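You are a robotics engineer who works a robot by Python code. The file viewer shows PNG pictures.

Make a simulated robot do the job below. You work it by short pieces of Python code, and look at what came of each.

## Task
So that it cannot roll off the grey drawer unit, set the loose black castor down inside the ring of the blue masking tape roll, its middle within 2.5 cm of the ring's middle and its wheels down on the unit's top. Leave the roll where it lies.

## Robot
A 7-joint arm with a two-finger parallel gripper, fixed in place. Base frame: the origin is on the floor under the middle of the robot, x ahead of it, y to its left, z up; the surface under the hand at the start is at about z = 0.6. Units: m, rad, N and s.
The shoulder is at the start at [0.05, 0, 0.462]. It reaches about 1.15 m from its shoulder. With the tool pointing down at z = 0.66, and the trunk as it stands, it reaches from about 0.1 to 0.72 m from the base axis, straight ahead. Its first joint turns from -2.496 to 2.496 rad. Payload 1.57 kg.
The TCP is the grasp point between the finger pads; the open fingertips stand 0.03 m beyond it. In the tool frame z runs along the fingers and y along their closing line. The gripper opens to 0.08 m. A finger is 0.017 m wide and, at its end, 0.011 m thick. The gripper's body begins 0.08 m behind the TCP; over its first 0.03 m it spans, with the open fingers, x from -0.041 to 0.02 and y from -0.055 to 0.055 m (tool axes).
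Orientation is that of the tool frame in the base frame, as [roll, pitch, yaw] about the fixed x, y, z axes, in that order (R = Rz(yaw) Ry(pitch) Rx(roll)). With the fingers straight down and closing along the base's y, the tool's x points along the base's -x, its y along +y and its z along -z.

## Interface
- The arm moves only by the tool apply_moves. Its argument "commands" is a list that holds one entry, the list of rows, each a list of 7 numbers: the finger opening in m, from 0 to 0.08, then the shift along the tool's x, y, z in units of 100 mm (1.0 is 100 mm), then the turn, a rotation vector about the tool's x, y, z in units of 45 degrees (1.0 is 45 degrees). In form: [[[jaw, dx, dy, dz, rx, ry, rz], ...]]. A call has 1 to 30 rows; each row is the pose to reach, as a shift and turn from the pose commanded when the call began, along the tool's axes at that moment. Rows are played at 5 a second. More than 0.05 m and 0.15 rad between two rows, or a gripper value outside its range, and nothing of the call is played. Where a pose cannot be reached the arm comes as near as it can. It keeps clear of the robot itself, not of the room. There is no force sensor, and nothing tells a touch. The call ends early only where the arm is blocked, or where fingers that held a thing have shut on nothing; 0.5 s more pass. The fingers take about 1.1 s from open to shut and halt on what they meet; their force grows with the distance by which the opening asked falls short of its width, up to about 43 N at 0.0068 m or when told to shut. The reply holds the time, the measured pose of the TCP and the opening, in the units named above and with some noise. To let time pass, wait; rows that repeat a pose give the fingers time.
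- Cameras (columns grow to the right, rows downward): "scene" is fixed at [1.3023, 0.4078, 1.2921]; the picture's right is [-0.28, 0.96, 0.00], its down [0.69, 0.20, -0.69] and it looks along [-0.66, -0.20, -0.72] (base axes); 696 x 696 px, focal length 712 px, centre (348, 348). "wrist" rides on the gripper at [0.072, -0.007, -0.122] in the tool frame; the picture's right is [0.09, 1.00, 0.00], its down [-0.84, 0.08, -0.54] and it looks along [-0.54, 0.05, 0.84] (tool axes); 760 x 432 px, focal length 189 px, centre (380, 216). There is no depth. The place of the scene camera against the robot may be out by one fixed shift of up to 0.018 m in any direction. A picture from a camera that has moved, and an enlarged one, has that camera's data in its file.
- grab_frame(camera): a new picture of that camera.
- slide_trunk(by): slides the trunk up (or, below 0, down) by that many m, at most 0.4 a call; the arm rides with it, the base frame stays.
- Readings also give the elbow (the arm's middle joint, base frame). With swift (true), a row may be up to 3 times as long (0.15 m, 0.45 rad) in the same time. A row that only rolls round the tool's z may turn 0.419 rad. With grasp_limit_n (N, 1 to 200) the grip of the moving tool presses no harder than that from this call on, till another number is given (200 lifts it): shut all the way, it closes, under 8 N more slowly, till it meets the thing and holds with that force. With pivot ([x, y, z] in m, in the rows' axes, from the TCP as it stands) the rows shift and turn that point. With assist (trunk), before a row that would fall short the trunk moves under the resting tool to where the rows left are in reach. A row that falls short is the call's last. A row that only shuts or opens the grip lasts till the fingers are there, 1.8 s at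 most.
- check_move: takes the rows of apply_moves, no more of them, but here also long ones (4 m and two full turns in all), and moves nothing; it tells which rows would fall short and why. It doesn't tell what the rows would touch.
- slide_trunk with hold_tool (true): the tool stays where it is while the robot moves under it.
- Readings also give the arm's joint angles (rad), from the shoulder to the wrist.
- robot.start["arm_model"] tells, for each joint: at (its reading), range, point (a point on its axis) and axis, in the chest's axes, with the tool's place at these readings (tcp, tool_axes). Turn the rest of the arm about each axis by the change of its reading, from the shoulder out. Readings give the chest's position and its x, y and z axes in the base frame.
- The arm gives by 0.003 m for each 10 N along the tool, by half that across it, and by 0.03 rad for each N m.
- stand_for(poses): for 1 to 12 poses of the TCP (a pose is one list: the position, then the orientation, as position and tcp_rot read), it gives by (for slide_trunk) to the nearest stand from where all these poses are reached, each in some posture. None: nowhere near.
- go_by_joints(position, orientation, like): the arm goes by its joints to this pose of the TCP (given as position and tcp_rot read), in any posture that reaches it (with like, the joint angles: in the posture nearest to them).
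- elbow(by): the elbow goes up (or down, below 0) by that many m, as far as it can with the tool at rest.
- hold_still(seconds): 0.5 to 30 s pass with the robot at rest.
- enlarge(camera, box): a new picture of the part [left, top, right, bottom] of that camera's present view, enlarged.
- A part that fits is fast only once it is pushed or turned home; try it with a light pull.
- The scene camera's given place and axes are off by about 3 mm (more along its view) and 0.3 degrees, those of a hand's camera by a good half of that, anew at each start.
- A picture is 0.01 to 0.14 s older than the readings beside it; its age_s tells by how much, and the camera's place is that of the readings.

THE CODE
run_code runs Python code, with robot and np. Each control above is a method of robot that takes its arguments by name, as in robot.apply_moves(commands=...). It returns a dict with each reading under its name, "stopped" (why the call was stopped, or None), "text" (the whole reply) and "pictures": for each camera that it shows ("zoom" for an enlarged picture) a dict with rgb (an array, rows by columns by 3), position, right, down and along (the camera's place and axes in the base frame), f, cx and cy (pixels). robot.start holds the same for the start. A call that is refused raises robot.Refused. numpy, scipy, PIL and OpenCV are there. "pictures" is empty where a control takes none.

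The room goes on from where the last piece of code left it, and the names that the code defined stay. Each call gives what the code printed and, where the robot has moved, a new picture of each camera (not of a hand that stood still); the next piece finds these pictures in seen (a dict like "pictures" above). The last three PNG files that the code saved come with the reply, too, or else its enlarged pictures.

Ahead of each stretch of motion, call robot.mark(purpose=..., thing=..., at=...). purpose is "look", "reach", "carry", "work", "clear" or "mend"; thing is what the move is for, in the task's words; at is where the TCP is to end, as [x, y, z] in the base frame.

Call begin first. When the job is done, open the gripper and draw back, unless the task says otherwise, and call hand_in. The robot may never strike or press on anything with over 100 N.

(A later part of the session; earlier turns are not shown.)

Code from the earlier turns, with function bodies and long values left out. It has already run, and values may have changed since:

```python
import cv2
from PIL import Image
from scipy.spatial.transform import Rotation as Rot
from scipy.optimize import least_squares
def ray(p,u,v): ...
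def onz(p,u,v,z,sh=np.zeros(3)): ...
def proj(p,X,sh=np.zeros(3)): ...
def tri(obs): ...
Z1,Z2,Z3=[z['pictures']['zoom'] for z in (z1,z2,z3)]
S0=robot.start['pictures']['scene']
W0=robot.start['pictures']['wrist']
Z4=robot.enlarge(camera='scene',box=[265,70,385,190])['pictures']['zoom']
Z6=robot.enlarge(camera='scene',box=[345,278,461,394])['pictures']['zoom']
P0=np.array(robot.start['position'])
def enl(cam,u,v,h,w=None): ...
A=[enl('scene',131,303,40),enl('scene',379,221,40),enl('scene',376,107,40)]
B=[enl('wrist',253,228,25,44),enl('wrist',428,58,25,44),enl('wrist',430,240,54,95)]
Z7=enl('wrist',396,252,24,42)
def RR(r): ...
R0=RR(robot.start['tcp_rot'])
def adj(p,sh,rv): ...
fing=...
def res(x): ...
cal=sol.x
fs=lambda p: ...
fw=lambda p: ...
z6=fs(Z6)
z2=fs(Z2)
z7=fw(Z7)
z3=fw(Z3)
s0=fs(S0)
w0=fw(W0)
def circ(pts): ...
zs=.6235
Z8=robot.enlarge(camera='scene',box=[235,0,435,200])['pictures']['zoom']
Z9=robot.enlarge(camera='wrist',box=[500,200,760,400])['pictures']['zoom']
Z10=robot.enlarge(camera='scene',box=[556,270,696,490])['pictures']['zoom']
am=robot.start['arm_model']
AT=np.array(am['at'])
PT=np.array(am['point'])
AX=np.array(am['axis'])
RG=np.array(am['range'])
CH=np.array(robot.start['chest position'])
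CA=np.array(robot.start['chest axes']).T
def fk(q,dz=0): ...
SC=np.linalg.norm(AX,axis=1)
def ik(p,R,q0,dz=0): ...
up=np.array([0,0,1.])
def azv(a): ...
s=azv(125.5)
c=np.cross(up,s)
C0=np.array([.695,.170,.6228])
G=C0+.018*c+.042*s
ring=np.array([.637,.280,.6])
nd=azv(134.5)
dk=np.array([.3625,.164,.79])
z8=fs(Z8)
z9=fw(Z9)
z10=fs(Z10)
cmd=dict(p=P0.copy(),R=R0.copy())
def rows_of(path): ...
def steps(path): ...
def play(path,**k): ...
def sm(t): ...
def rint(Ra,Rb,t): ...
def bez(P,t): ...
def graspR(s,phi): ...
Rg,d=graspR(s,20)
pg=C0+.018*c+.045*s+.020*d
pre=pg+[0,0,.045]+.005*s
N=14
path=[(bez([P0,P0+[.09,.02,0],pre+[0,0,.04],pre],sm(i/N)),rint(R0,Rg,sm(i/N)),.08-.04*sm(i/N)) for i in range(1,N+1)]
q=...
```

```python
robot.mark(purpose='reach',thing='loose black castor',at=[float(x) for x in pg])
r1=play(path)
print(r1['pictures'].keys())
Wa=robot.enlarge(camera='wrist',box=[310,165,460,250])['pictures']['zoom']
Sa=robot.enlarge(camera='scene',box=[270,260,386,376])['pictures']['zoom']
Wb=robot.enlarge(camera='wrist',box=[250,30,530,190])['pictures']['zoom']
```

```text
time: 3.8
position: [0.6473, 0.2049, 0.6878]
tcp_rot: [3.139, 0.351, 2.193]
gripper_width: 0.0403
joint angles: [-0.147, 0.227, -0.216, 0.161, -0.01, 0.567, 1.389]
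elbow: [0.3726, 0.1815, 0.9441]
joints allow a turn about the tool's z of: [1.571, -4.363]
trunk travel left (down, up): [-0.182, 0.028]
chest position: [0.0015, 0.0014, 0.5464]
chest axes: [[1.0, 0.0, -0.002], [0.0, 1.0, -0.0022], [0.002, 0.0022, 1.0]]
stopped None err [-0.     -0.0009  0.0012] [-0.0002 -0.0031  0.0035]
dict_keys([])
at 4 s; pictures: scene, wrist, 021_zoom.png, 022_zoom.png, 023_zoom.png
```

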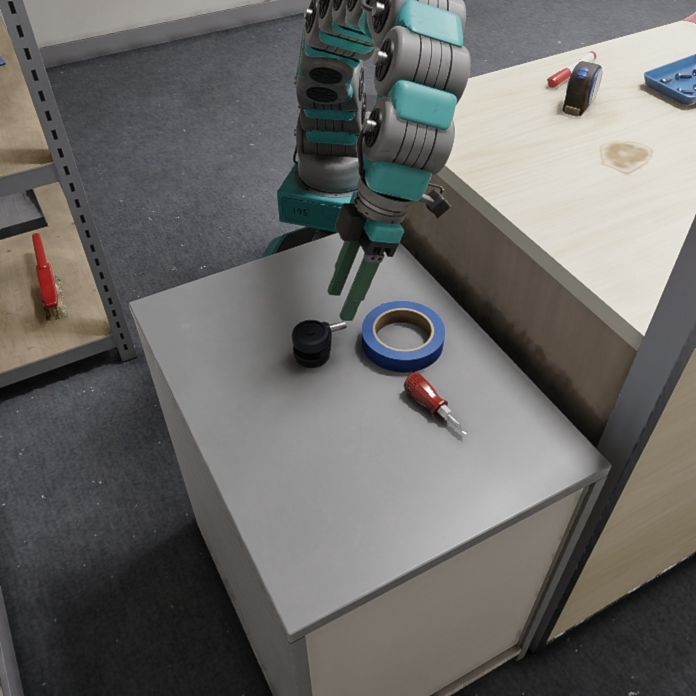

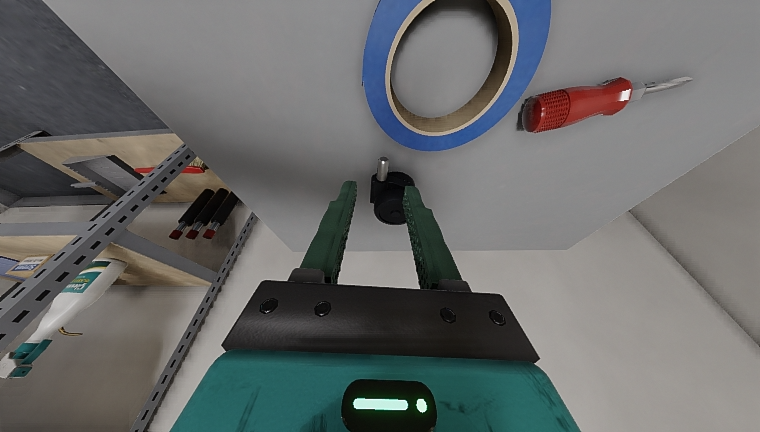

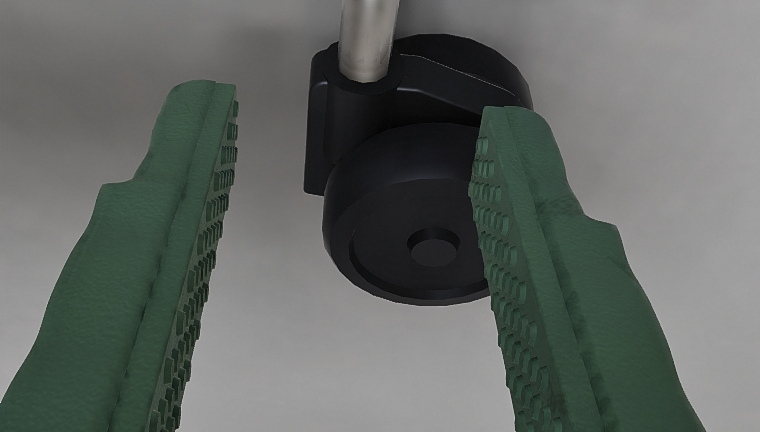

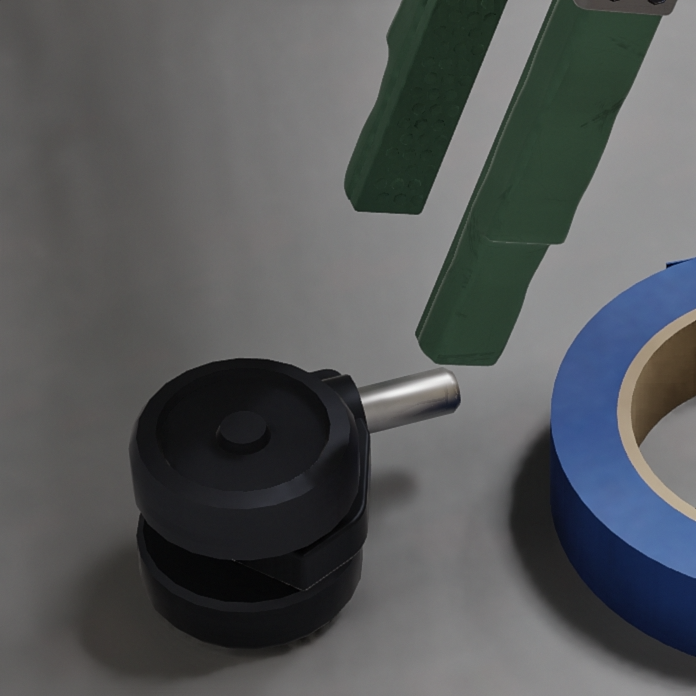

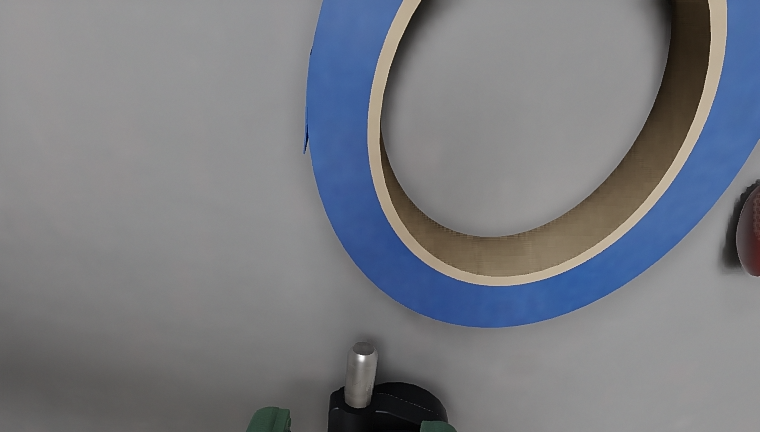

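```python
Wc=robot.enlarge(camera='wrist',box=[325,150,465,230])['pictures']['zoom']
P1=np.array(r1['position']);R1=RR(r1['tcp_rot'])
def mk(x):
    fs=lambda p:adj(p,x[0:3],x[3:6])
    fw=lambda p,R:adj(p,R@x[6:9],R@x[9:12])
    return fs,fw
obs=[[(Z2,None,265,271),(Z7,R0,352,318),(Wa,R1,433,252)],
     [(Z2,None,572,213),(Z7,R0,528,94),(Wb,R1,363.5,348.5)],
     [(A[0],None,329,346),(B[0],R0,371,209)],[(A[1],None,340,338),(B[1],R0,380,203)]]
fo=[(p,None if p is Z4 else R0,u,v,P0+R0@t) for p,u,v,t in fing]
fo+=[(Sa,None,356,211,P1+R1@[-.0085,-.0203,.03]),(Sa,None,422,214,P1+R1@[.0085,-.0203,.03]),(Wa,R1,236,85,P1+R1@[.0085,-.0203,.03]),(Wa,R1,484,106,P1+R1@[.0085,.0203,.03])]
ro=[(Z6,None,[(101,305),(601,318),(345,137),(360,491)]),(Z3,R0,[(355,215),(613,170),(440,291),(520,95),(380,268)]),(Wb,R1,[(307,105),(490,327),(322,0),(759,140)])]
def res2(x):
    fs,fw=mk(x);g=lambda p,R:fs(p) if R is None else fw(p,R)
    Xs=x[12:24].reshape(-1,3);rg=x[24:28];r=[]
    for ob,X in zip(obs,Xs):
        for p,R,u,v in ob:r+=list((proj(g(p,R),X)-[u,v])/p['f']/(.0008 if R is None else .003))
    for p,R,u,v,X in fo:r+=list((proj(g(p,R),X)-[u,v])/p['f']/(.001 if R is None else .005))
    for p,R,uv in ro:
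        for u,v in uv:r.append((np.linalg.norm(onz(g(p,R),u,v,rg[2])[:2]-rg[:2])-rg[3])/.001)
    r+=list(x[0:3]/.01)+list(x[3:6]/.004)+list(x[6:9]/.0015)+list(x[9:12]/.0025)
    r.append((Xs[2,2]-Xs[3,2])/.001)
    return np.array(r)
sol=least_squares(res2,np.r_[cal[:6],R0.T@cal[6:9],R0.T@cal[9:12],cal[12:],.637,.28,.624,.056]);cal2=sol.x
print(cal2[:24].reshape(-1,3),cal2[24:]);print(np.round(sol.fun,1))
fs,fw2=mk(cal2)
def model(C,F):
    # F columns: stem dir, offset dir, axle
    t=np.linspace(0,2*np.pi,60);L=[]
    for a,r in[(.0225,.004),(.021,.0225),(.0185,.025),(.009,.025),(-.009,.025),(-.0185,.025),(-.021,.0225),(-.0225,.004)]:
        L.append(np.c_[r*np.cos(t),r*np.sin(t),a+0*t])
    for h,r in[(.031,.005),(.0515,.005),(.053,.004)]:
        L.append(np.c_[h+0*t,.018+r*np.cos(t),r*np.sin(t)])
    return [C+l@F.T for l in L]
def ringm(c):
    t=np.linspace(0,2*np.pi,90)
    return [np.c_[c[0]+r*np.cos(t),c[1]+r*np.sin(t),z+0*t] for r,z in[(.038,c[2]),(.038,c[2]-.024),(.0557,c[2])]]
def draw(p,Ls,name=None,g=.6):
    im=np.ascontiguousarray((255*(p['rgb']/255.)**g).astype(np.uint8))
    for l in Ls:cv2.polylines(im,[np.round(proj(p,l)*16).astype(np.int32)],False,(255,255,0),1,cv2.LINE_AA,4)
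    if name:Image.fromarray(im).save(name)
    return im
hub=cal2[12:15];tip=cal2[15:18];v=tip-hub
print('len',np.linalg.norm(v[:2]),'ang',np.degrees(np.arctan2(v[1],v[0]))-np.degrees(np.arctan2(.018,.053)))
s=azv(np.degrees(np.arctan2(v[1],v[0]))-np.degrees(np.arctan2(.018,.053)));c=np.cross(up,s)
C0=np.r_[hub[:2],tip[2]];F0=np.c_[s,c,up]
Ls=model(C0,F0)+ringm(cal2[24:27])
draw(fw2(Wc,R1),Ls,'a.png');draw(fs(Z2),Ls,'b.png');draw(fw2(Z7,R0),Ls,'c.png')
```

```text
[[ 0.0072 -0.0044  0.0055]
 [-0.001  -0.0013  0.0028]
 [ 0.0005 -0.0002  0.0014]
 [-0.0007 -0.003   0.0012]
 [ 0.6977  0.1701  0.6466]
 [ 0.6503  0.2035  0.6232]
 [ 0.671  -0.1184  0.5976]
 [ 0.3756  0.1763  0.5977]] [0.6378 0.281  0.6243 0.056 ]
[-0.1 -0.1 -0.1  0.7 -0.1 -0.5 -0.   0.  -0.1  0.4 -0.1 -0.2 -0.2 -0.2
  0.2 -0.  -0.4  0.2  0.3 -0.1  0.1  0.1 -0.5 -0.1  0.9  0.2  1.   1.1
 -0.5 -0.1 -0.5  0.6 -0.1 -0.   0.5  0.1  1.  -1.1 -0.5 -1.2  0.1 -0.7
  0.1  0.  -0.3  0.2 -0.9  0.3 -0.3 -0.1  0.7 -0.1  0.9  0.7 -0.4  0.6
 -0.2 -0.3  0.7  0.4 -0.1  0.9 -0.3 -1.2  0.5 -0.1]
len 0.05805562889149005 ang 126.04778558503816
at 4 s; pictures: a.png, b.png, c.png
```

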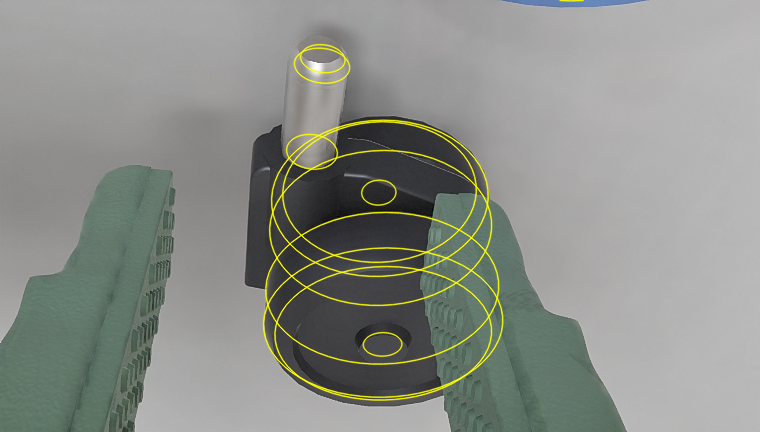

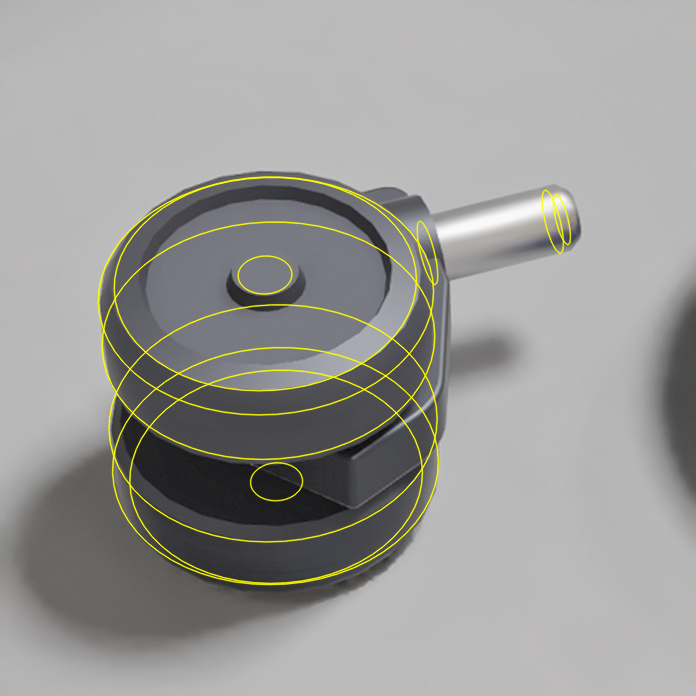

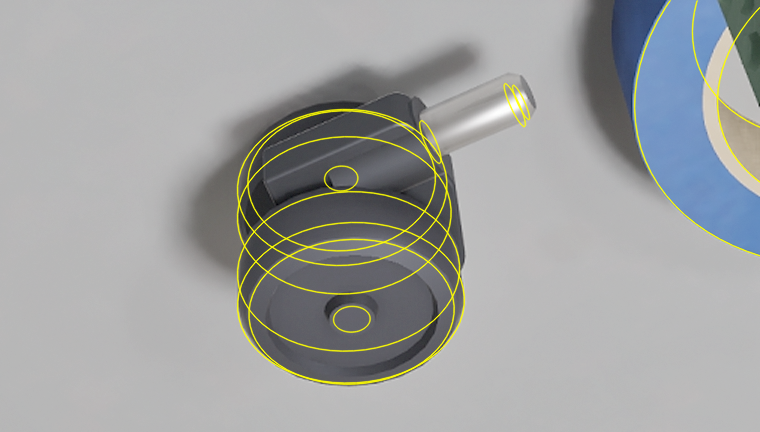

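```python
def model(C,F):
    t=np.linspace(0,2*np.pi,60);L=[]
    for a,r in[(.0235,.005),(.0235,.022),(.020,.025),(.009,.025),(-.009,.025),(-.020,.025),(-.0235,.022),(-.0235,.005)]:
        L.append(np.c_[r*np.cos(t),r*np.sin(t),a+0*t])
    for h,r in[(.033,.0055),(.0535,.0055),(.055,.004)]:
        L.append(np.c_[h+0*t,.018+r*np.cos(t),r*np.sin(t)])
    return [C+l@F.T for l in L]
s=azv(126.5);c=np.cross(up,s);F0=np.c_[s,c,up]
Rg,d=graspR(s,20)
pg=C0+.018*c+.0468*s+.020*d
print(pg,cmd['p'])
a,Ra=cmd['p'].copy(),cmd['R'].copy()
N=7
path=[(bez([a,pg+[0,0,.02]+.004*s,pg],sm(i/N)),rint(Ra,Rg,sm(i/N)),.04-.012*sm(i/N)) for i in range(1,N+1)]
path+=[(pg,Rg,0.)]
robot.mark(purpose='reach',thing='loose black castor',at=[float(x) for x in pg])
r2=play(path)
P2=np.array(r2['position']);R2=RR(r2['tcp_rot'])
Wd=robot.enlarge(camera='wrist',box=[315,160,475,250])['pictures']['zoom']
Sd=robot.enlarge(camera='scene',box=[270,270,386,386])['pictures']['zoom']
draw(fw2(Wd,R2),model(C0,F0),'a.png');draw(fs(Sd),model(C0,F0),'b.png')
```

```text
[0.6513 0.2025 0.642 ] [0.6473 0.2058 0.6866]
time: 6.3
position: [0.651, 0.2028, 0.6439]
tcp_rot: [-3.141, 0.345, 2.21]
gripper_width: 0.0093
joint angles: [-0.154, 0.223, -0.222, 0.202, 0.003, 0.515, 1.388]
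elbow: [0.3792, 0.1825, 0.9314]
joints allow a turn about the tool's z of: [1.571, -4.363]
trunk travel left (down, up): [-0.182, 0.028]
chest position: [0.0015, 0.0014, 0.5464]
chest axes: [[1.0, 0.0, -0.0021], [0.0, 1.0, -0.0022], [0.0021, 0.0022, 1.0]]
stopped None err [-0.0003  0.0003  0.0019] [0.0029 0.0029 0.002 ]
at 6 s; pictures: scene, wrist, a.png, b.png
```

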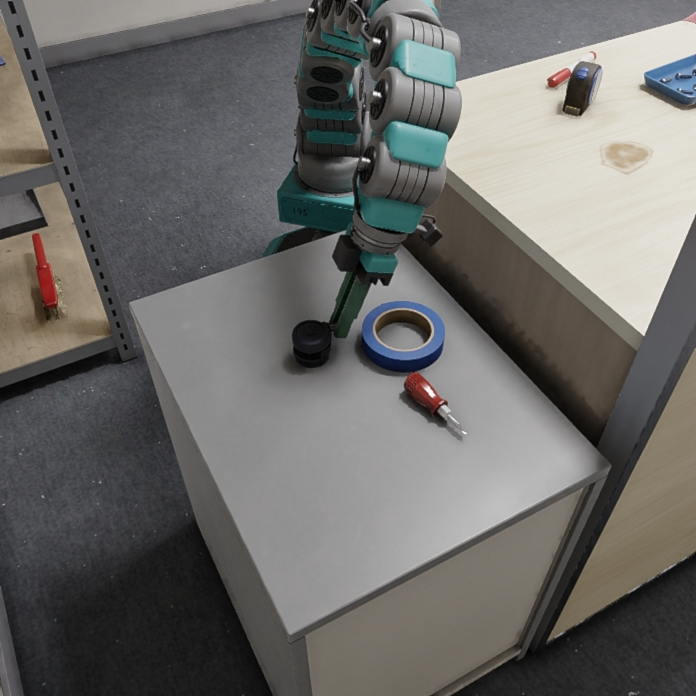

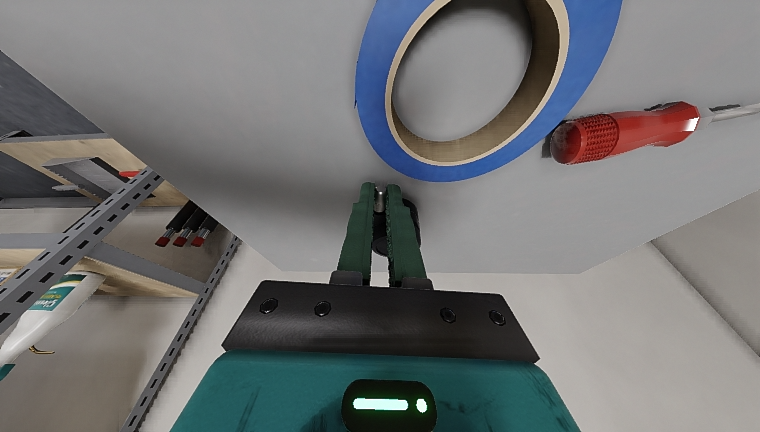

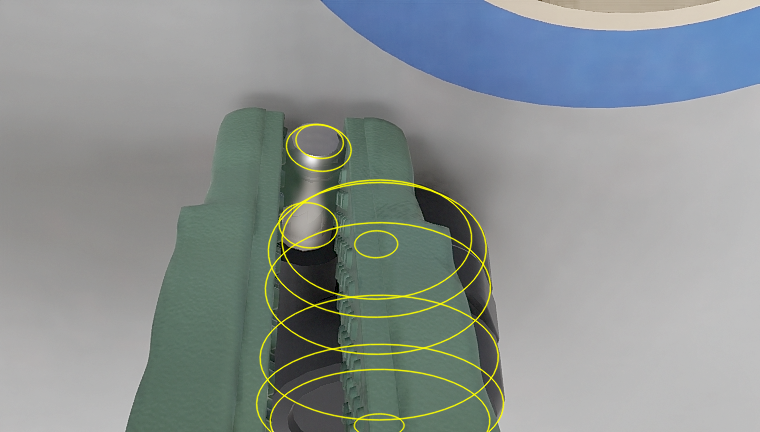

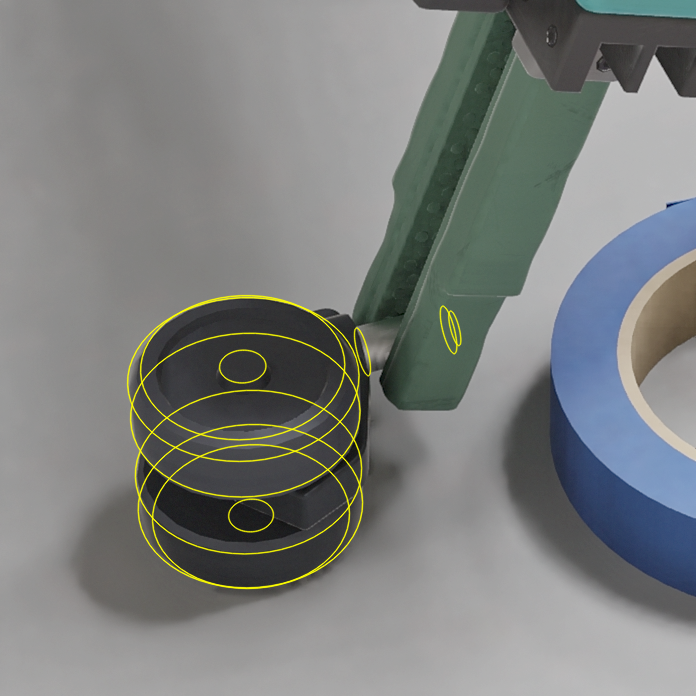

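```python
Ct=R2.T@(C0-P2);Ft=R2.T@F0
print(Ct,Ft)
ring=np.r_[cal2[24:26],.5998]
def placeR(az,Ft):
    a2=azv(az);F1=np.c_[up,np.cross(a2,up),a2];return F1@Ft.T,F1
def carry(az,N=22):
    Rp,F1=placeR(az,Ft)
    Ch=ring+[0,0,.025+.024+.018]+.002*F1[:,1]
    Ca=cmd['p']+cmd['R']@Ct
    path=[]
    for i in range(1,N+1):
        t=i/N
        C=bez([Ca,Ca+[0,0,.075],Ca+[0,0,.085],Ch+[0,0,.04],Ch],sm(t));R=rint(cmd['R'],Rp,sm((t-.1)/.85))
        path.append((C-R@Ct,R,0.))
    return path
for az in(-90,-100,-110):
    path=carry(az);print(az,steps(path))
    ext=path+[(path[-1][0]-[0,0,.045],path[-1][1],0.),(path[-1][0]-[0,0,.02]-.06*path[-1][1][:,2],path[-1][1],0.)]
    print(robot.check_move(commands=rows_of(ext))['text'])
path=carry(-100);q=np.array(r2['joint angles'])
for p,R,j in path:
    q,e1,e2=ik(p,R,q);pts=fk(q)[2];cam=p+R@[.072,-.007,-.122]
    print(p+R@Ct,round(e1,4),q.round(2),'cam',((dk-cam)@nd).round(3),'wrist',pts[5].round(3),'elb',pts[3].round(3))
```

```text
[-0.0439  0.018   0.0378] [[ 0.9411  0.002  -0.3382]
 [ 0.002  -1.     -0.0006]
 [-0.3382 -0.0001 -0.9411]]
-90 (np.float64(0.01314105933532074), 0.13398277353648472)
every row is in reach
-100 (np.float64(0.012991421985817573), 0.13861850718645133)
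every row is in reach
-110 (np.float64(0.012831066702677259), 0.14415575392293956)
every row is in reach
[0.6981 0.1696 0.6233] 0.0 [-0.22  0.26 -0.18  0.12 -0.1   0.6   1.4 ] cam 0.066 wrist [0.608 0.262 0.846] elb [0.385 0.169 0.884]
[0.6981 0.1696 0.6283] 0.0 [-0.22  0.26 -0.18  0.11 -0.1   0.61  1.39] cam 0.066 wrist [0.608 0.262 0.851] elb [0.385 0.168 0.886]
[0.698  0.1697 0.6358] 0.0 [-0.23  0.26 -0.17  0.11 -0.1   0.61  1.39] cam 0.066 wrist [0.608 0.26  0.859] elb [0.385 0.166 0.888]
[0.6979 0.1699 0.6449] 0.0 [-0.23  0.26 -0.16  0.1  -0.09  0.63  1.38] cam 0.069 wrist [0.611 0.254 0.872] elb [0.387 0.161 0.892]
[0.6976 0.1705 0.6547] 0.0 [-0.23  0.26 -0.14  0.09 -0.06  0.64  1.39] cam 0.074 wrist [0.615 0.244 0.887] elb [0.39  0.152 0.895]
[0.6968 0.172  0.6645] 0.0 [-0.23  0.26 -0.11  0.08 -0.02  0.65  1.4 ] cam 0.081 wrist [0.621 0.231 0.903] elb [0.394 0.14  0.899]
[0.6953 0.1746 0.6737] 0.0 [-0.24  0.26 -0.08  0.07  0.03  0.67  1.42] cam 0.089 wrist [0.626 0.215 0.918] elb [0.399 0.127 0.902]
[0.6928 0.179  0.6818] 0.0 [-0.24  0.25 -0.04  0.06  0.09  0.68  1.46] cam 0.097 wrist [0.631 0.196 0.931] elb [0.403 0.112 0.904]
[0.6893 0.1854 0.6883] 0.0 [-0.25  0.25 -0.01  0.06  0.17  0.68  1.5 ] cam 0.106 wrist [0.634 0.177 0.939] elb [0.406 0.097 0.908]
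[0.6845 0.194  0.6932] 0.0 [-0.26  0.25  0.03  0.07  0.24  0.67  1.54] cam 0.114 wrist [0.635 0.158 0.943] elb [0.406 0.081 0.914]
[0.6786 0.2045 0.6963] 0.0 [-0.27  0.24  0.06  0.08  0.31  0.65  1.58] cam 0.12 wrist [0.634 0.141 0.941] elb [0.403 0.065 0.921]
[0.6719 0.2166 0.6977] 0.0 [-0.28  0.23  0.1   0.11  0.37  0.62  1.6 ] cam 0.126 wrist [0.63  0.125 0.934] elb [0.398 0.049 0.929]
[0.6647 0.2295 0.6974] 0.0 [-0.29  0.22  0.14  0.14  0.42  0.58  1.61] cam 0.131 wrist [0.625 0.111 0.922] elb [0.394 0.033 0.935]
[0.6576 0.2423 0.6957] 0.0 [-0.31  0.21  0.18  0.17  0.46  0.55  1.6 ] cam 0.134 wrist [0.617 0.099 0.906] elb [0.39  0.017 0.937]
[0.651  0.2541 0.6926] 0.0 [-0.33  0.2   0.22  0.2   0.5   0.51  1.57] cam 0.137 wrist [0.609 0.09  0.886] elb [0.387 0.001 0.936]
[0.6455 0.2641 0.6886] 0.0 [-0.35  0.2   0.26  0.23  0.54  0.48  1.53] cam 0.14 wrist [0.601 0.083 0.866] elb [ 0.386 -0.014  0.93 ]
[0.6412 0.2717 0.6839] 0.0 [-0.36  0.2   0.31  0.25  0.57  0.45  1.49] cam 0.143 wrist [0.593 0.077 0.845] elb [ 0.387 -0.028  0.921]
[0.6384 0.2768 0.679 ] 0.0 [-0.38  0.2   0.35  0.27  0.6   0.44  1.44] cam 0.146 wrist [0.587 0.072 0.826] elb [ 0.387 -0.04   0.91 ]
[0.6368 0.2797 0.6743] 0.0 [-0.39  0.2   0.38  0.28  0.62  0.42  1.4 ] cam 0.149 wrist [0.583 0.068 0.81 ] elb [ 0.388 -0.049  0.899]
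[0.6361 0.281  0.6704] 0.0 [-0.4   0.21  0.4   0.28  0.63  0.41  1.37] cam 0.151 wrist [0.58  0.066 0.799] elb [ 0.389 -0.054  0.891]
[0.6359 0.2813 0.6678] 0.0 [-0.4   0.21  0.41  0.29  0.64  0.41  1.35] cam 0.152 wrist [0.579 0.065 0.795] elb [ 0.389 -0.056  0.888]
[0.6359 0.2813 0.6668] 0.0 [-0.4   0.21  0.41  0.29  0.64  0.41  1.35] cam 0.152 wrist [0.579 0.065 0.794] elb [ 0.389 -0.056  0.887]
at 6 s; pictures: scene, wrist
```

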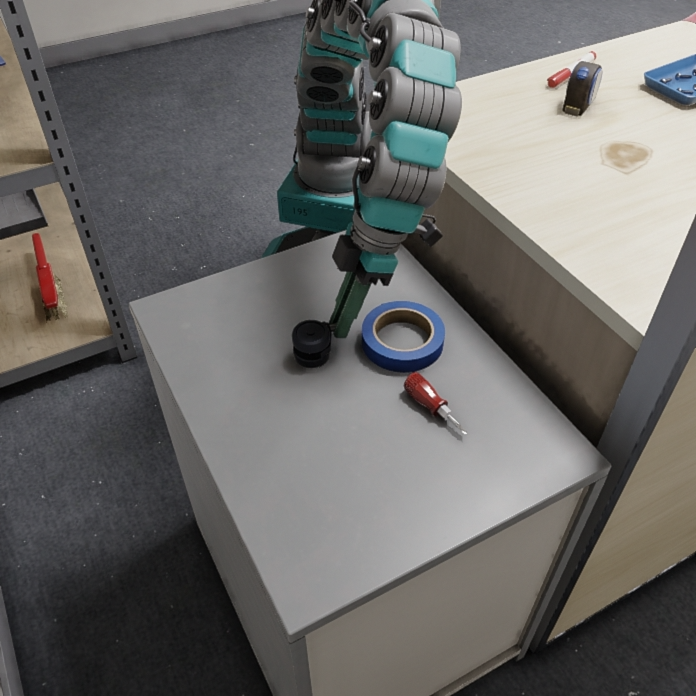

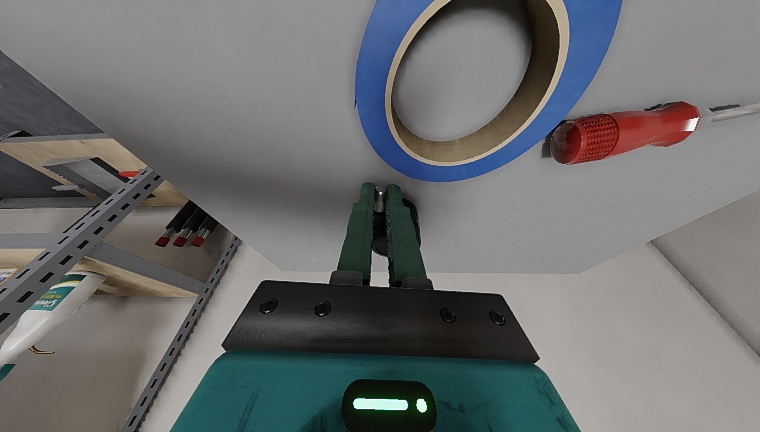

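```python
path=carry(-100)
robot.mark(purpose='carry',thing='loose black castor',at=[float(x) for x in path[-1][0]-[0,0,.042]])
r3=play(path)
P3=np.array(r3['position']);R3=RR(r3['tcp_rot'])
We=robot.enlarge(camera='wrist',box=[300,170,500,283])['pictures']['zoom']
Se=robot.enlarge(camera='scene',box=[338,250,468,380])['pictures']['zoom']
Ls=model(P3+R3@Ct,R3@Ft)+ringm(cal2[24:27])
draw(fw2(We,R3),Ls,'a.png');draw(fs(Se),Ls,'b.png');draw(fs(Se),[],'c.png')
```

```text
time: 11.1
position: [0.6134, 0.263, 0.722]
tcp_rot: [-3.138, -1.223, 1.399]
gripper_width: 0.0093
joint angles: [-0.401, 0.131, 0.429, 0.372, 0.534, 0.332, 1.381]
elbow: [0.3712, -0.0781, 0.8977]
joints allow a turn about the tool's z of: [1.92, -4.538]
trunk travel left (down, up): [-0.182, 0.028]
chest position: [0.0015, 0.0008, 0.5464]
chest axes: [[1.0, 0.0, -0.0019], [0.0, 1.0, -0.001], [0.0019, 0.001, 1.0]]
stopped None err [-0.0011 -0.0011  0.0011] [-0.0022  0.0036  0.0056]
at 11 s; pictures: scene, wrist, a.png, b.png, c.png
```

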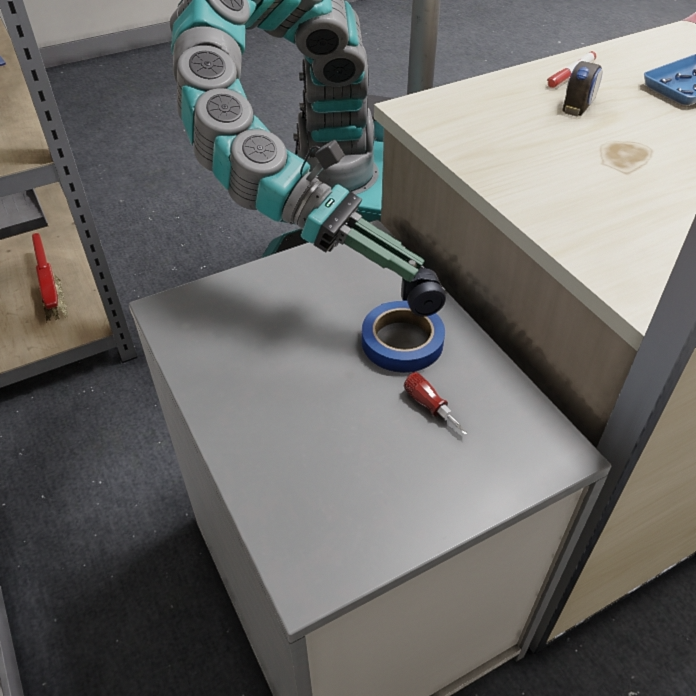

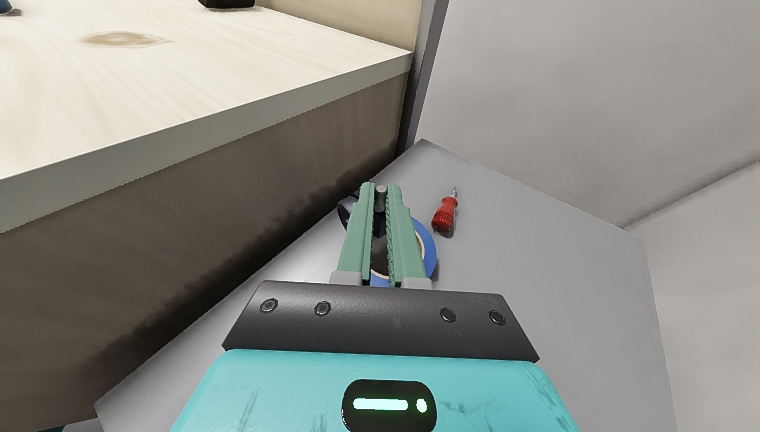

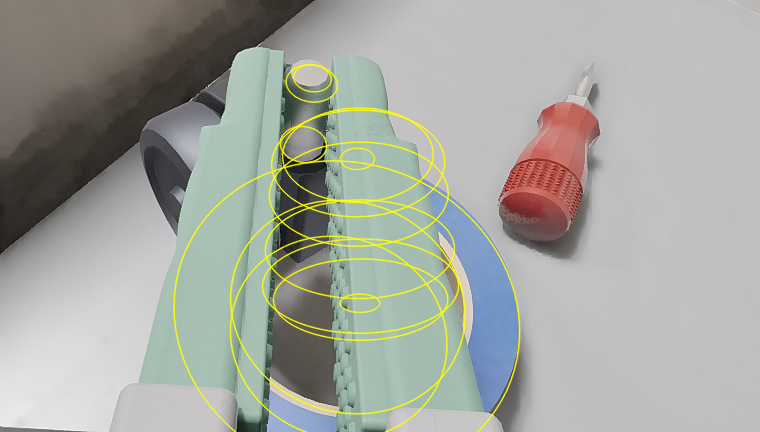

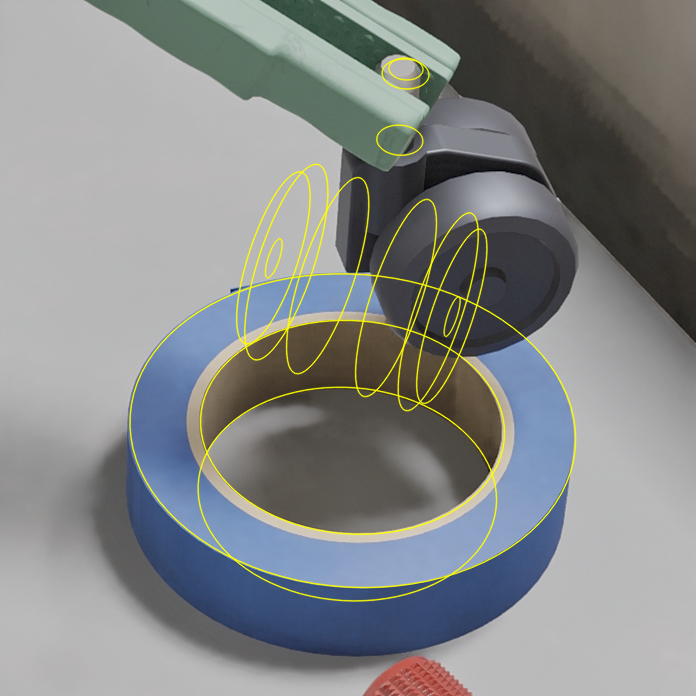

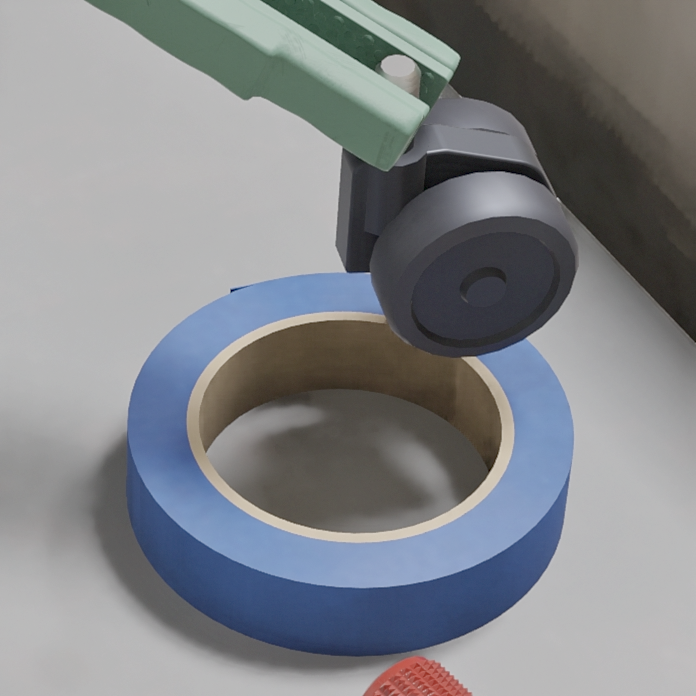

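```python
Wf=robot.enlarge(camera='wrist',box=[310,175,460,260])['pictures']['zoom']
Sf=robot.enlarge(camera='scene',box=[338,250,468,380])['pictures']['zoom']
print('change',np.abs(Sf['rgb'].astype(int)-Se['rgb']).mean())
F3=R3@Ft;C3=P3+R3@Ct;stem0=C3+.018*F3[:,1]
def pose(x):
    F=Rot.from_rotvec([x[4],x[5],0]).as_matrix()@Rot.from_rotvec(F3[:,0]*x[0]).as_matrix()@F3
    g=stem0+.045*F3[:,0]+x[1:4]
    return g-.045*F[:,0]-.018*F[:,1],F
se=fs(Se);we=fw2(We,R3)
def hull_d(p,C,F,uv,idx):
    L=model(C,F);pts=np.vstack([proj(p,L[i]) for i in idx])
    from scipy.spatial import ConvexHull
    E=ConvexHull(pts).equations
    return [(E[:,:2]@np.array(x)+E[:,2]).max() for x in uv]
def f(x):
    C,F=pose(x)
    r=list((proj(se,C-.0235*F[:,2]*np.sign(-F[0,2]))-[487,290])/2)
    r+=list((proj(se,C+F@[.055,.018,0])-[399,66])/2)
    r+=list((proj(we,C+F@[.055,.018,0])-[310,73])/4)
    r+=list(np.array(hull_d(se,C,F,[(370,268),(578,255),(465,357),(470,97),(400,332),(550,318),(515,115)],range(8)))/2)
    r+=list(np.array(hull_d(we,C,F,[(139,145),(150,120),(152,190),(172,229)],range(8)))/4)
    return np.r_[r,x[1:4]/.002,x[4:6]/.05]
sol=least_squares(f,[np.radians(130),0,0,0,0,0],x_scale=[1,.01,.01,.01,1,1]);print(np.degrees(sol.x[0]),sol.x[1:],sol.fun.round(1))
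Cn,Fn=pose(sol.x);print(Cn,Fn)
print('ring now',circ([onz(se,u,v,cal2[26]) for u,v in[(128,420),(573,435),(360,587),(335,272)]]))
Ls=model(Cn,Fn)+ringm(cal2[24:27])
draw(fw2(Wf,R3),Ls,'a.png');draw(fs(Sf),Ls,'b.png')
```

```text
change 0.7984755526930022
128.24616110331246 [ 0.     -0.0011  0.0011  0.0144  0.0089] [-0.  -0.1  0.7 -0.9  1.   1.3 -1.5 -1.9  0.3 -0.7 -1.8 -0.9 -1.   0.5
  0.8 -0.4 -0.7  0.  -0.6  0.6  0.3  0.2]
[0.6078 0.2986 0.6693] [[ 0.0125  0.4781  0.8782]
 [-0.0122 -0.8782  0.4782]
 [ 0.9998 -0.0167 -0.0052]]
ring now (array([0.6378, 0.2805, 0.0558]), np.float64(0.00016195572913866446))
at 11 s; pictures: a.png, b.png
```

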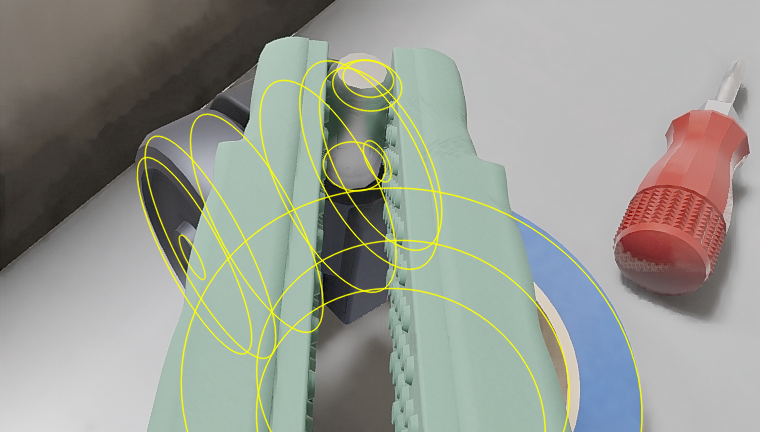

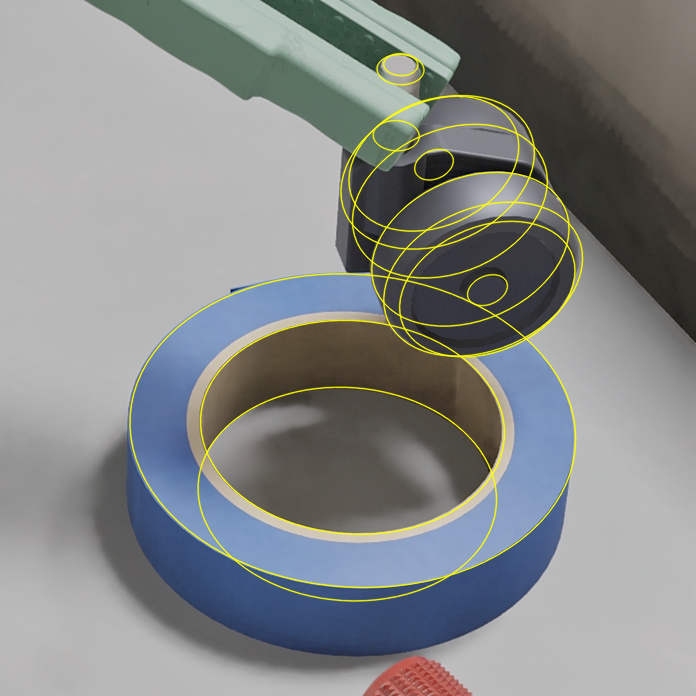

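```python
ring=np.array([.6378,.2806,.5998])
tgt=ring+.002*Fn[:,1];tgt[2]=.651
dl=tgt-Cn;a=cmd['p'].copy();print(dl)
N=9
path=[(bez([a,a+dl*[.9,.9,.1],a+dl],sm(i/N)),cmd['R'].copy(),0.) for i in range(1,N+1)]
robot.mark(purpose='carry',thing='loose black castor',at=[float(x) for x in a+dl-[0,0,.026]])
r4=play(path)
P4=np.array(r4['position']);R4=RR(r4['tcp_rot'])
Ct2=R3.T@(Cn-P3);Ft2=R3.T@Fn
Wg=robot.enlarge(camera='wrist',box=[270,165,490,290])['pictures']['zoom']
Sg=robot.enlarge(camera='scene',box=[345,262,461,378])['pictures']['zoom']
print(P4+R4@Ct2)
Ls=model(P4+R4@Ct2,R4@Ft2)+ringm(np.r_[ring[:2],.6243])
draw(fw2(Wg,R4),Ls,'a.png');draw(fs(Sg),Ls,'b.png');draw(fs(Sg),[],'c.png')
```

```text
[ 0.031  -0.0197 -0.0183]
time: 13.2
position: [0.6458, 0.2441, 0.703]
tcp_rot: [3.125, -1.223, 1.411]
gripper_width: 0.0093
joint angles: [-0.414, 0.161, 0.442, 0.339, 0.539, 0.36, 1.351]
elbow: [0.3938, -0.081, 0.877]
joints allow a turn about the tool's z of: [1.745, -4.538]
trunk travel left (down, up): [-0.182, 0.028]
chest position: [0.0016, 0.0007, 0.5464]
chest axes: [[1.0, 0.0, -0.0022], [0.0, 1.0, -0.001], [0.0022, 0.001, 1.0]]
stopped None err [ 0.0004 -0.0003  0.0004] [-0.0034 -0.0032 -0.0014]
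[0.6408 0.2797 0.6502]
at 13 s; pictures: scene, wrist, a.png, b.png, c.png
```

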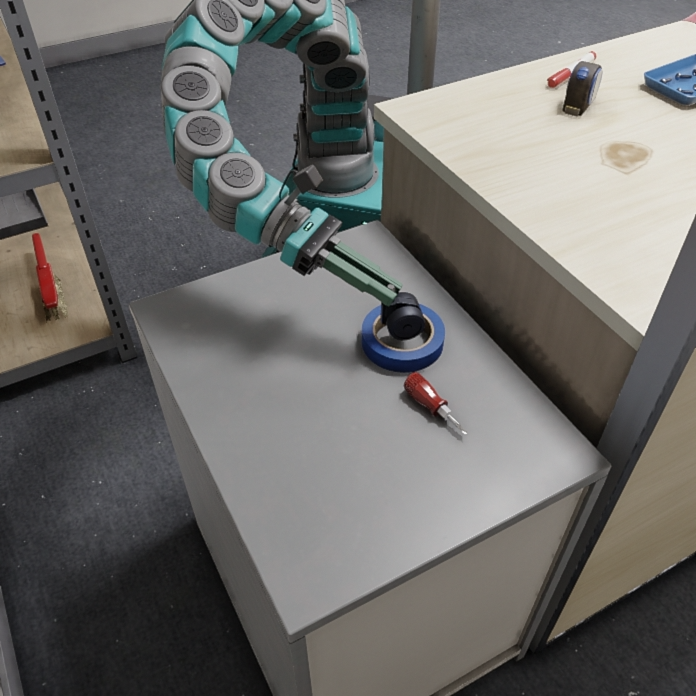

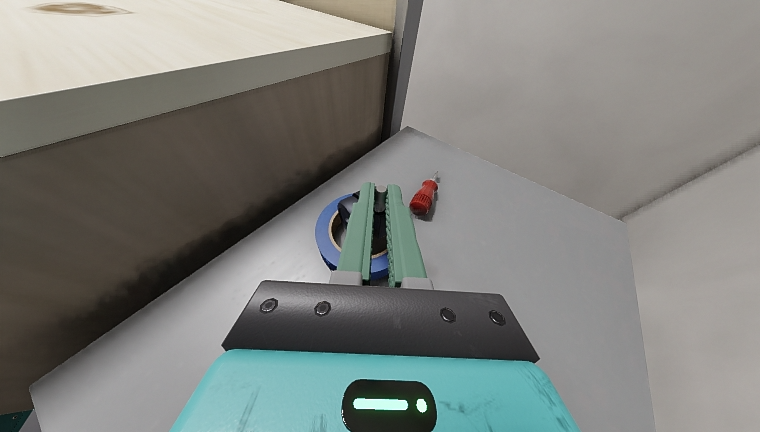

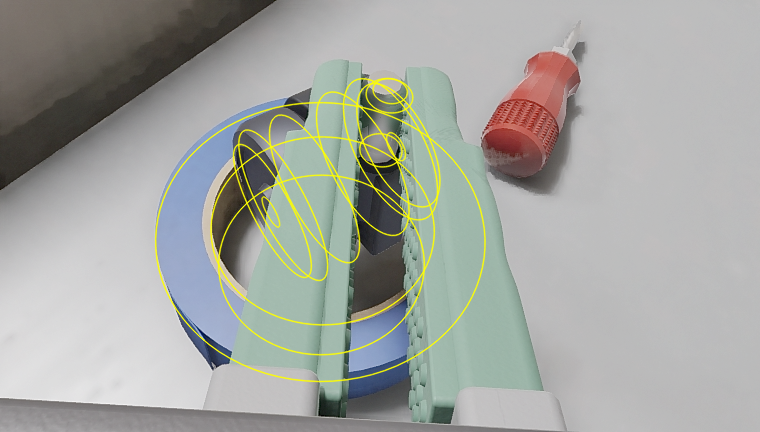

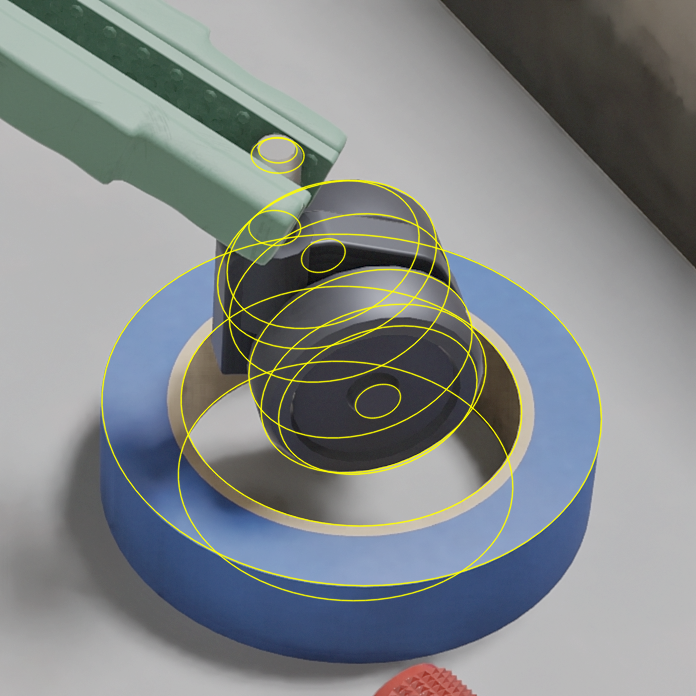

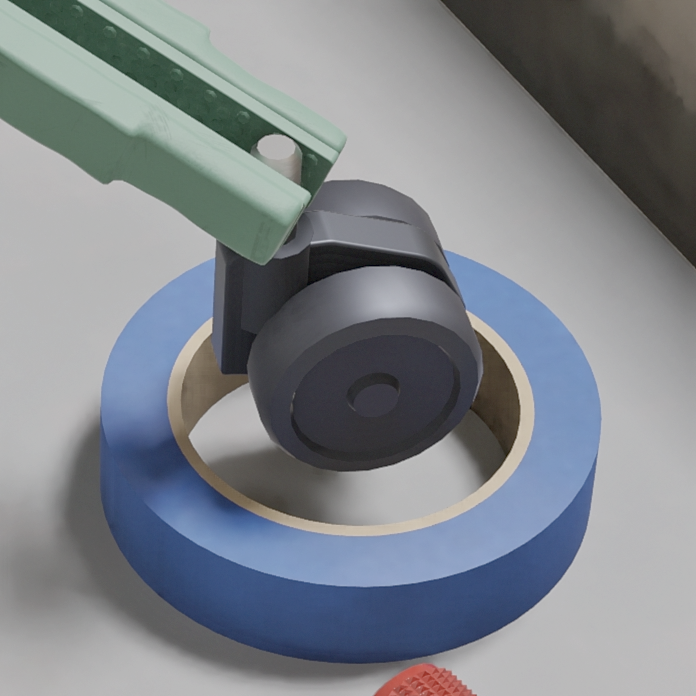

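```python
a=cmd['p'].copy();dl=np.array([-.001,0,-.0263])
N=7
path=[(bez([a,a+dl*[1,1,.5],a+dl],sm(i/N)),cmd['R'].copy(),0.) for i in range(1,N+1)]
robot.mark(purpose='carry',thing='loose black castor',at=[float(x) for x in a+dl])
r5=play(path)
P5=np.array(r5['position']);R5=RR(r5['tcp_rot'])
Wh=robot.enlarge(camera='wrist',box=[270,150,490,275])['pictures']['zoom']
Sh=robot.enlarge(camera='scene',box=[345,262,461,378])['pictures']['zoom']
print(P5+R5@Ct2)
Ls=model(P5+R5@Ct2,R5@Ft2)+ringm(np.r_[ring[:2],.6243])
draw(fw2(Wh,R5),[],'a.png');draw(fs(Sh),Ls,'b.png');draw(fs(Sh),[],'c.png')
```

```text
time: 14.8
position: [0.644, 0.2429, 0.6775]
tcp_rot: [3.127, -1.227, 1.407]
gripper_width: 0.0093
joint angles: [-0.414, 0.168, 0.463, 0.349, 0.529, 0.347, 1.297]
elbow: [0.3992, -0.0818, 0.8642]
joints allow a turn about the tool's z of: [1.92, -4.363]
trunk travel left (down, up): [-0.182, 0.028]
chest position: [0.0015, 0.0007, 0.5465]
chest axes: [[1.0, 0.0, -0.002], [0.0, 1.0, -0.0009], [0.002, 0.0009, 1.0]]
stopped None err [-0.0004 -0.0015  0.0012] [ 0.0007 -0.0031 -0.0036]
[0.6391 0.2787 0.6248]
at 15 s; pictures: scene, wrist, a.png, b.png, c.png
```

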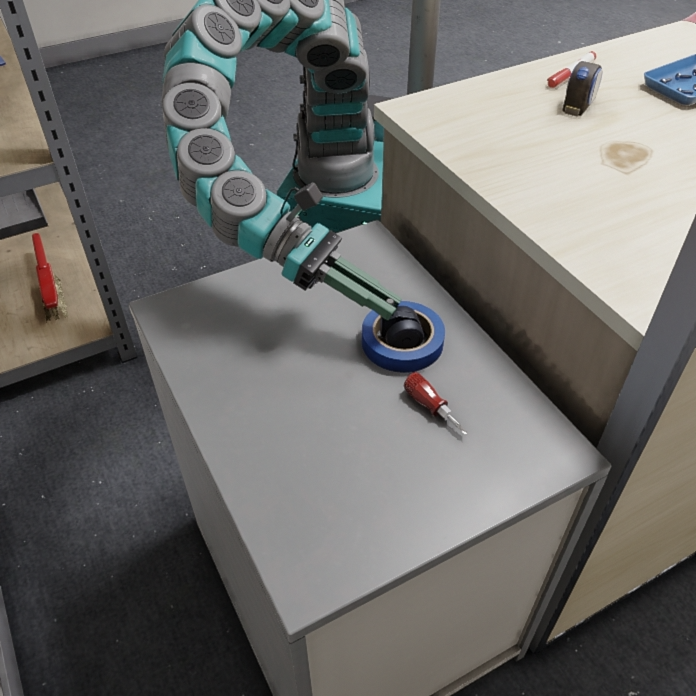

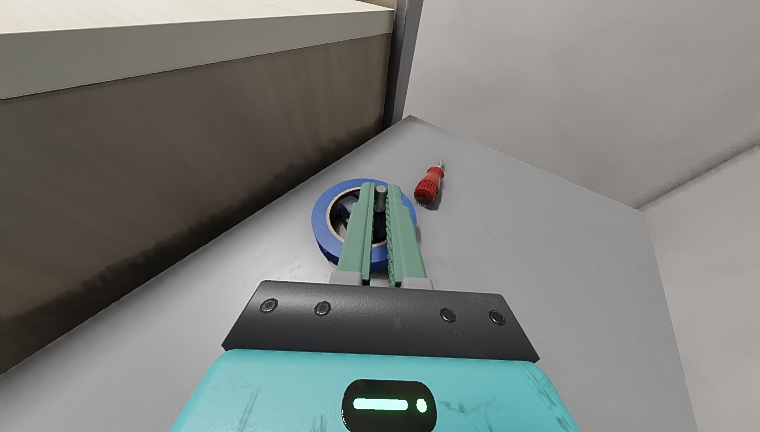

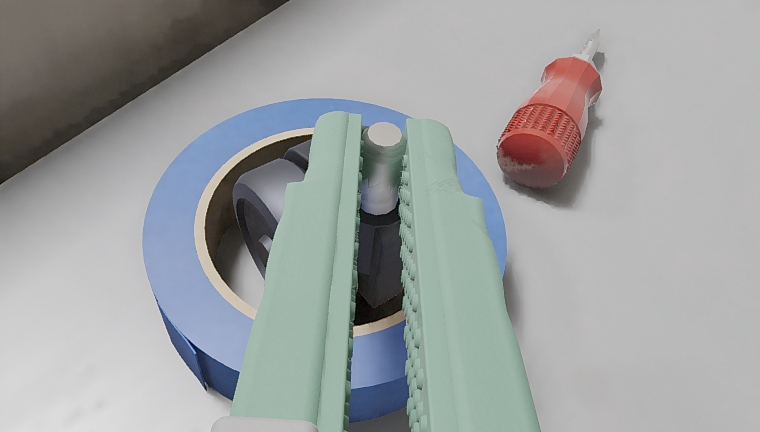

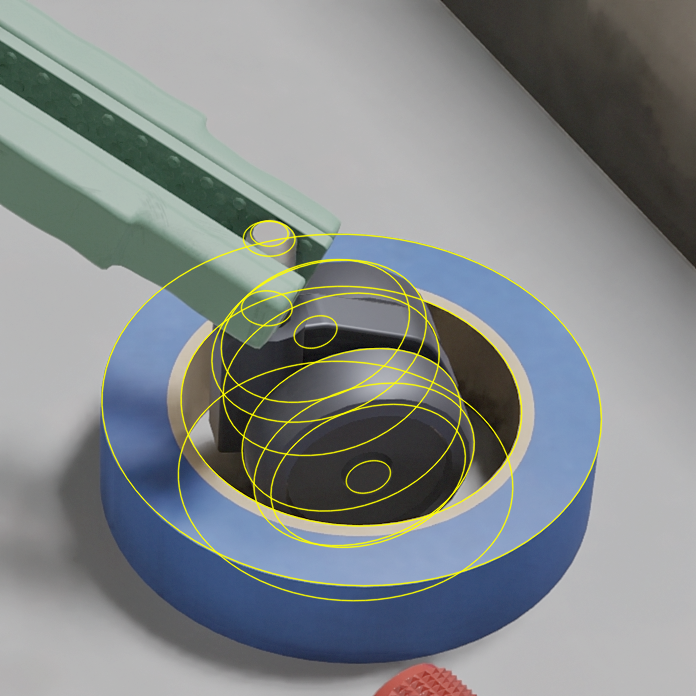

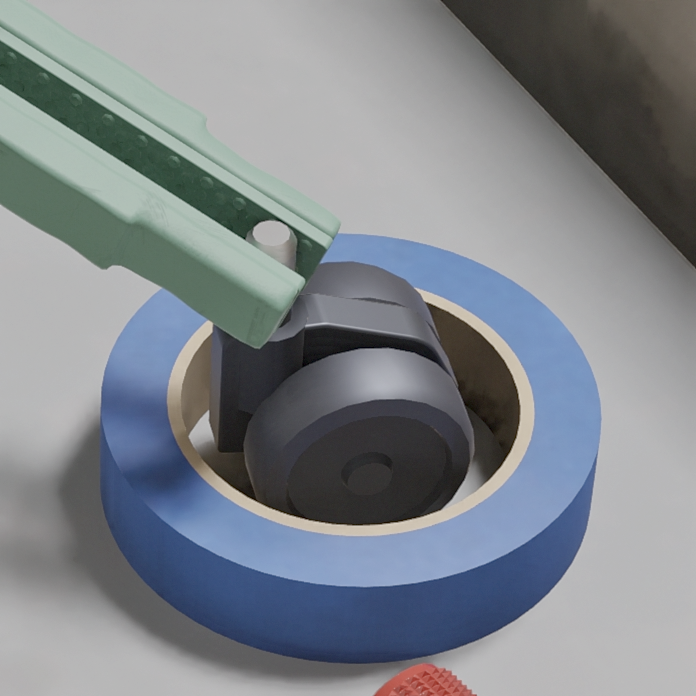

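```python
a=cmd['p'].copy();Rc=cmd['R'].copy()
end=a+[0,0,.06]-.08*Rc[:,2]
path=[(a,Rc,j) for j in(.018,.03,.044,.06)]
N=8
path+=[(bez([a,a+[0,0,.05],end],sm(i/N)),Rc,min(.08,.06+.01*i)) for i in range(1,N+1)]
print(steps(path));ck=robot.check_move(commands=rows_of(path))['text'];print(ck)
if 'every row is in reach' in ck:
    robot.mark(purpose='clear',thing='loose black castor',at=[float(x) for x in end])
    r6=play(path)
    P6=np.array(r6['position']);R6=RR(r6['tcp_rot'])
    u,v=proj(robot.grab_frame(camera='wrist')['pictures']['wrist'],ring+[0,0,.025]);u=int(u);v=int(v)
    Wi=robot.enlarge(camera='wrist',box=[u-70,v-40,u+70,v+40])['pictures']['zoom']
    Si=robot.enlarge(camera='scene',box=[345,262,461,378])['pictures']['zoom']
    draw(fw2(Wi,R6),[],'a.png');draw(fs(Si),ringm(np.r_[ring[:2],.6243]),'b.png')
```

```text
(np.float64(0.022568466308560506), 0.0)
every row is in reach
time: 18.9
position: [0.633, 0.1698, 0.7652]
tcp_rot: [-3.14, -1.222, 1.388]
gripper_width: 0.0802
joint angles: [-0.284, 0.14, 0.412, 0.314, 0.51, 0.429, 1.459]
elbow: [0.3595, -0.1231, 0.9159]
joints allow a turn about the tool's z of: [1.745, -4.538]
trunk travel left (down, up): [-0.182, 0.028]
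chest position: [0.0014, 0.0005, 0.5464]
chest axes: [[1.0, 0.0, -0.0019], [0.0, 1.0, -0.0006], [0.0019, 0.0006, 1.0]]
stopped None err [ 0.0017 -0.0004  0.0018] [-0.0033  0.0031 -0.0073]
at 19 s; pictures: scene, wrist, a.png, b.png
```

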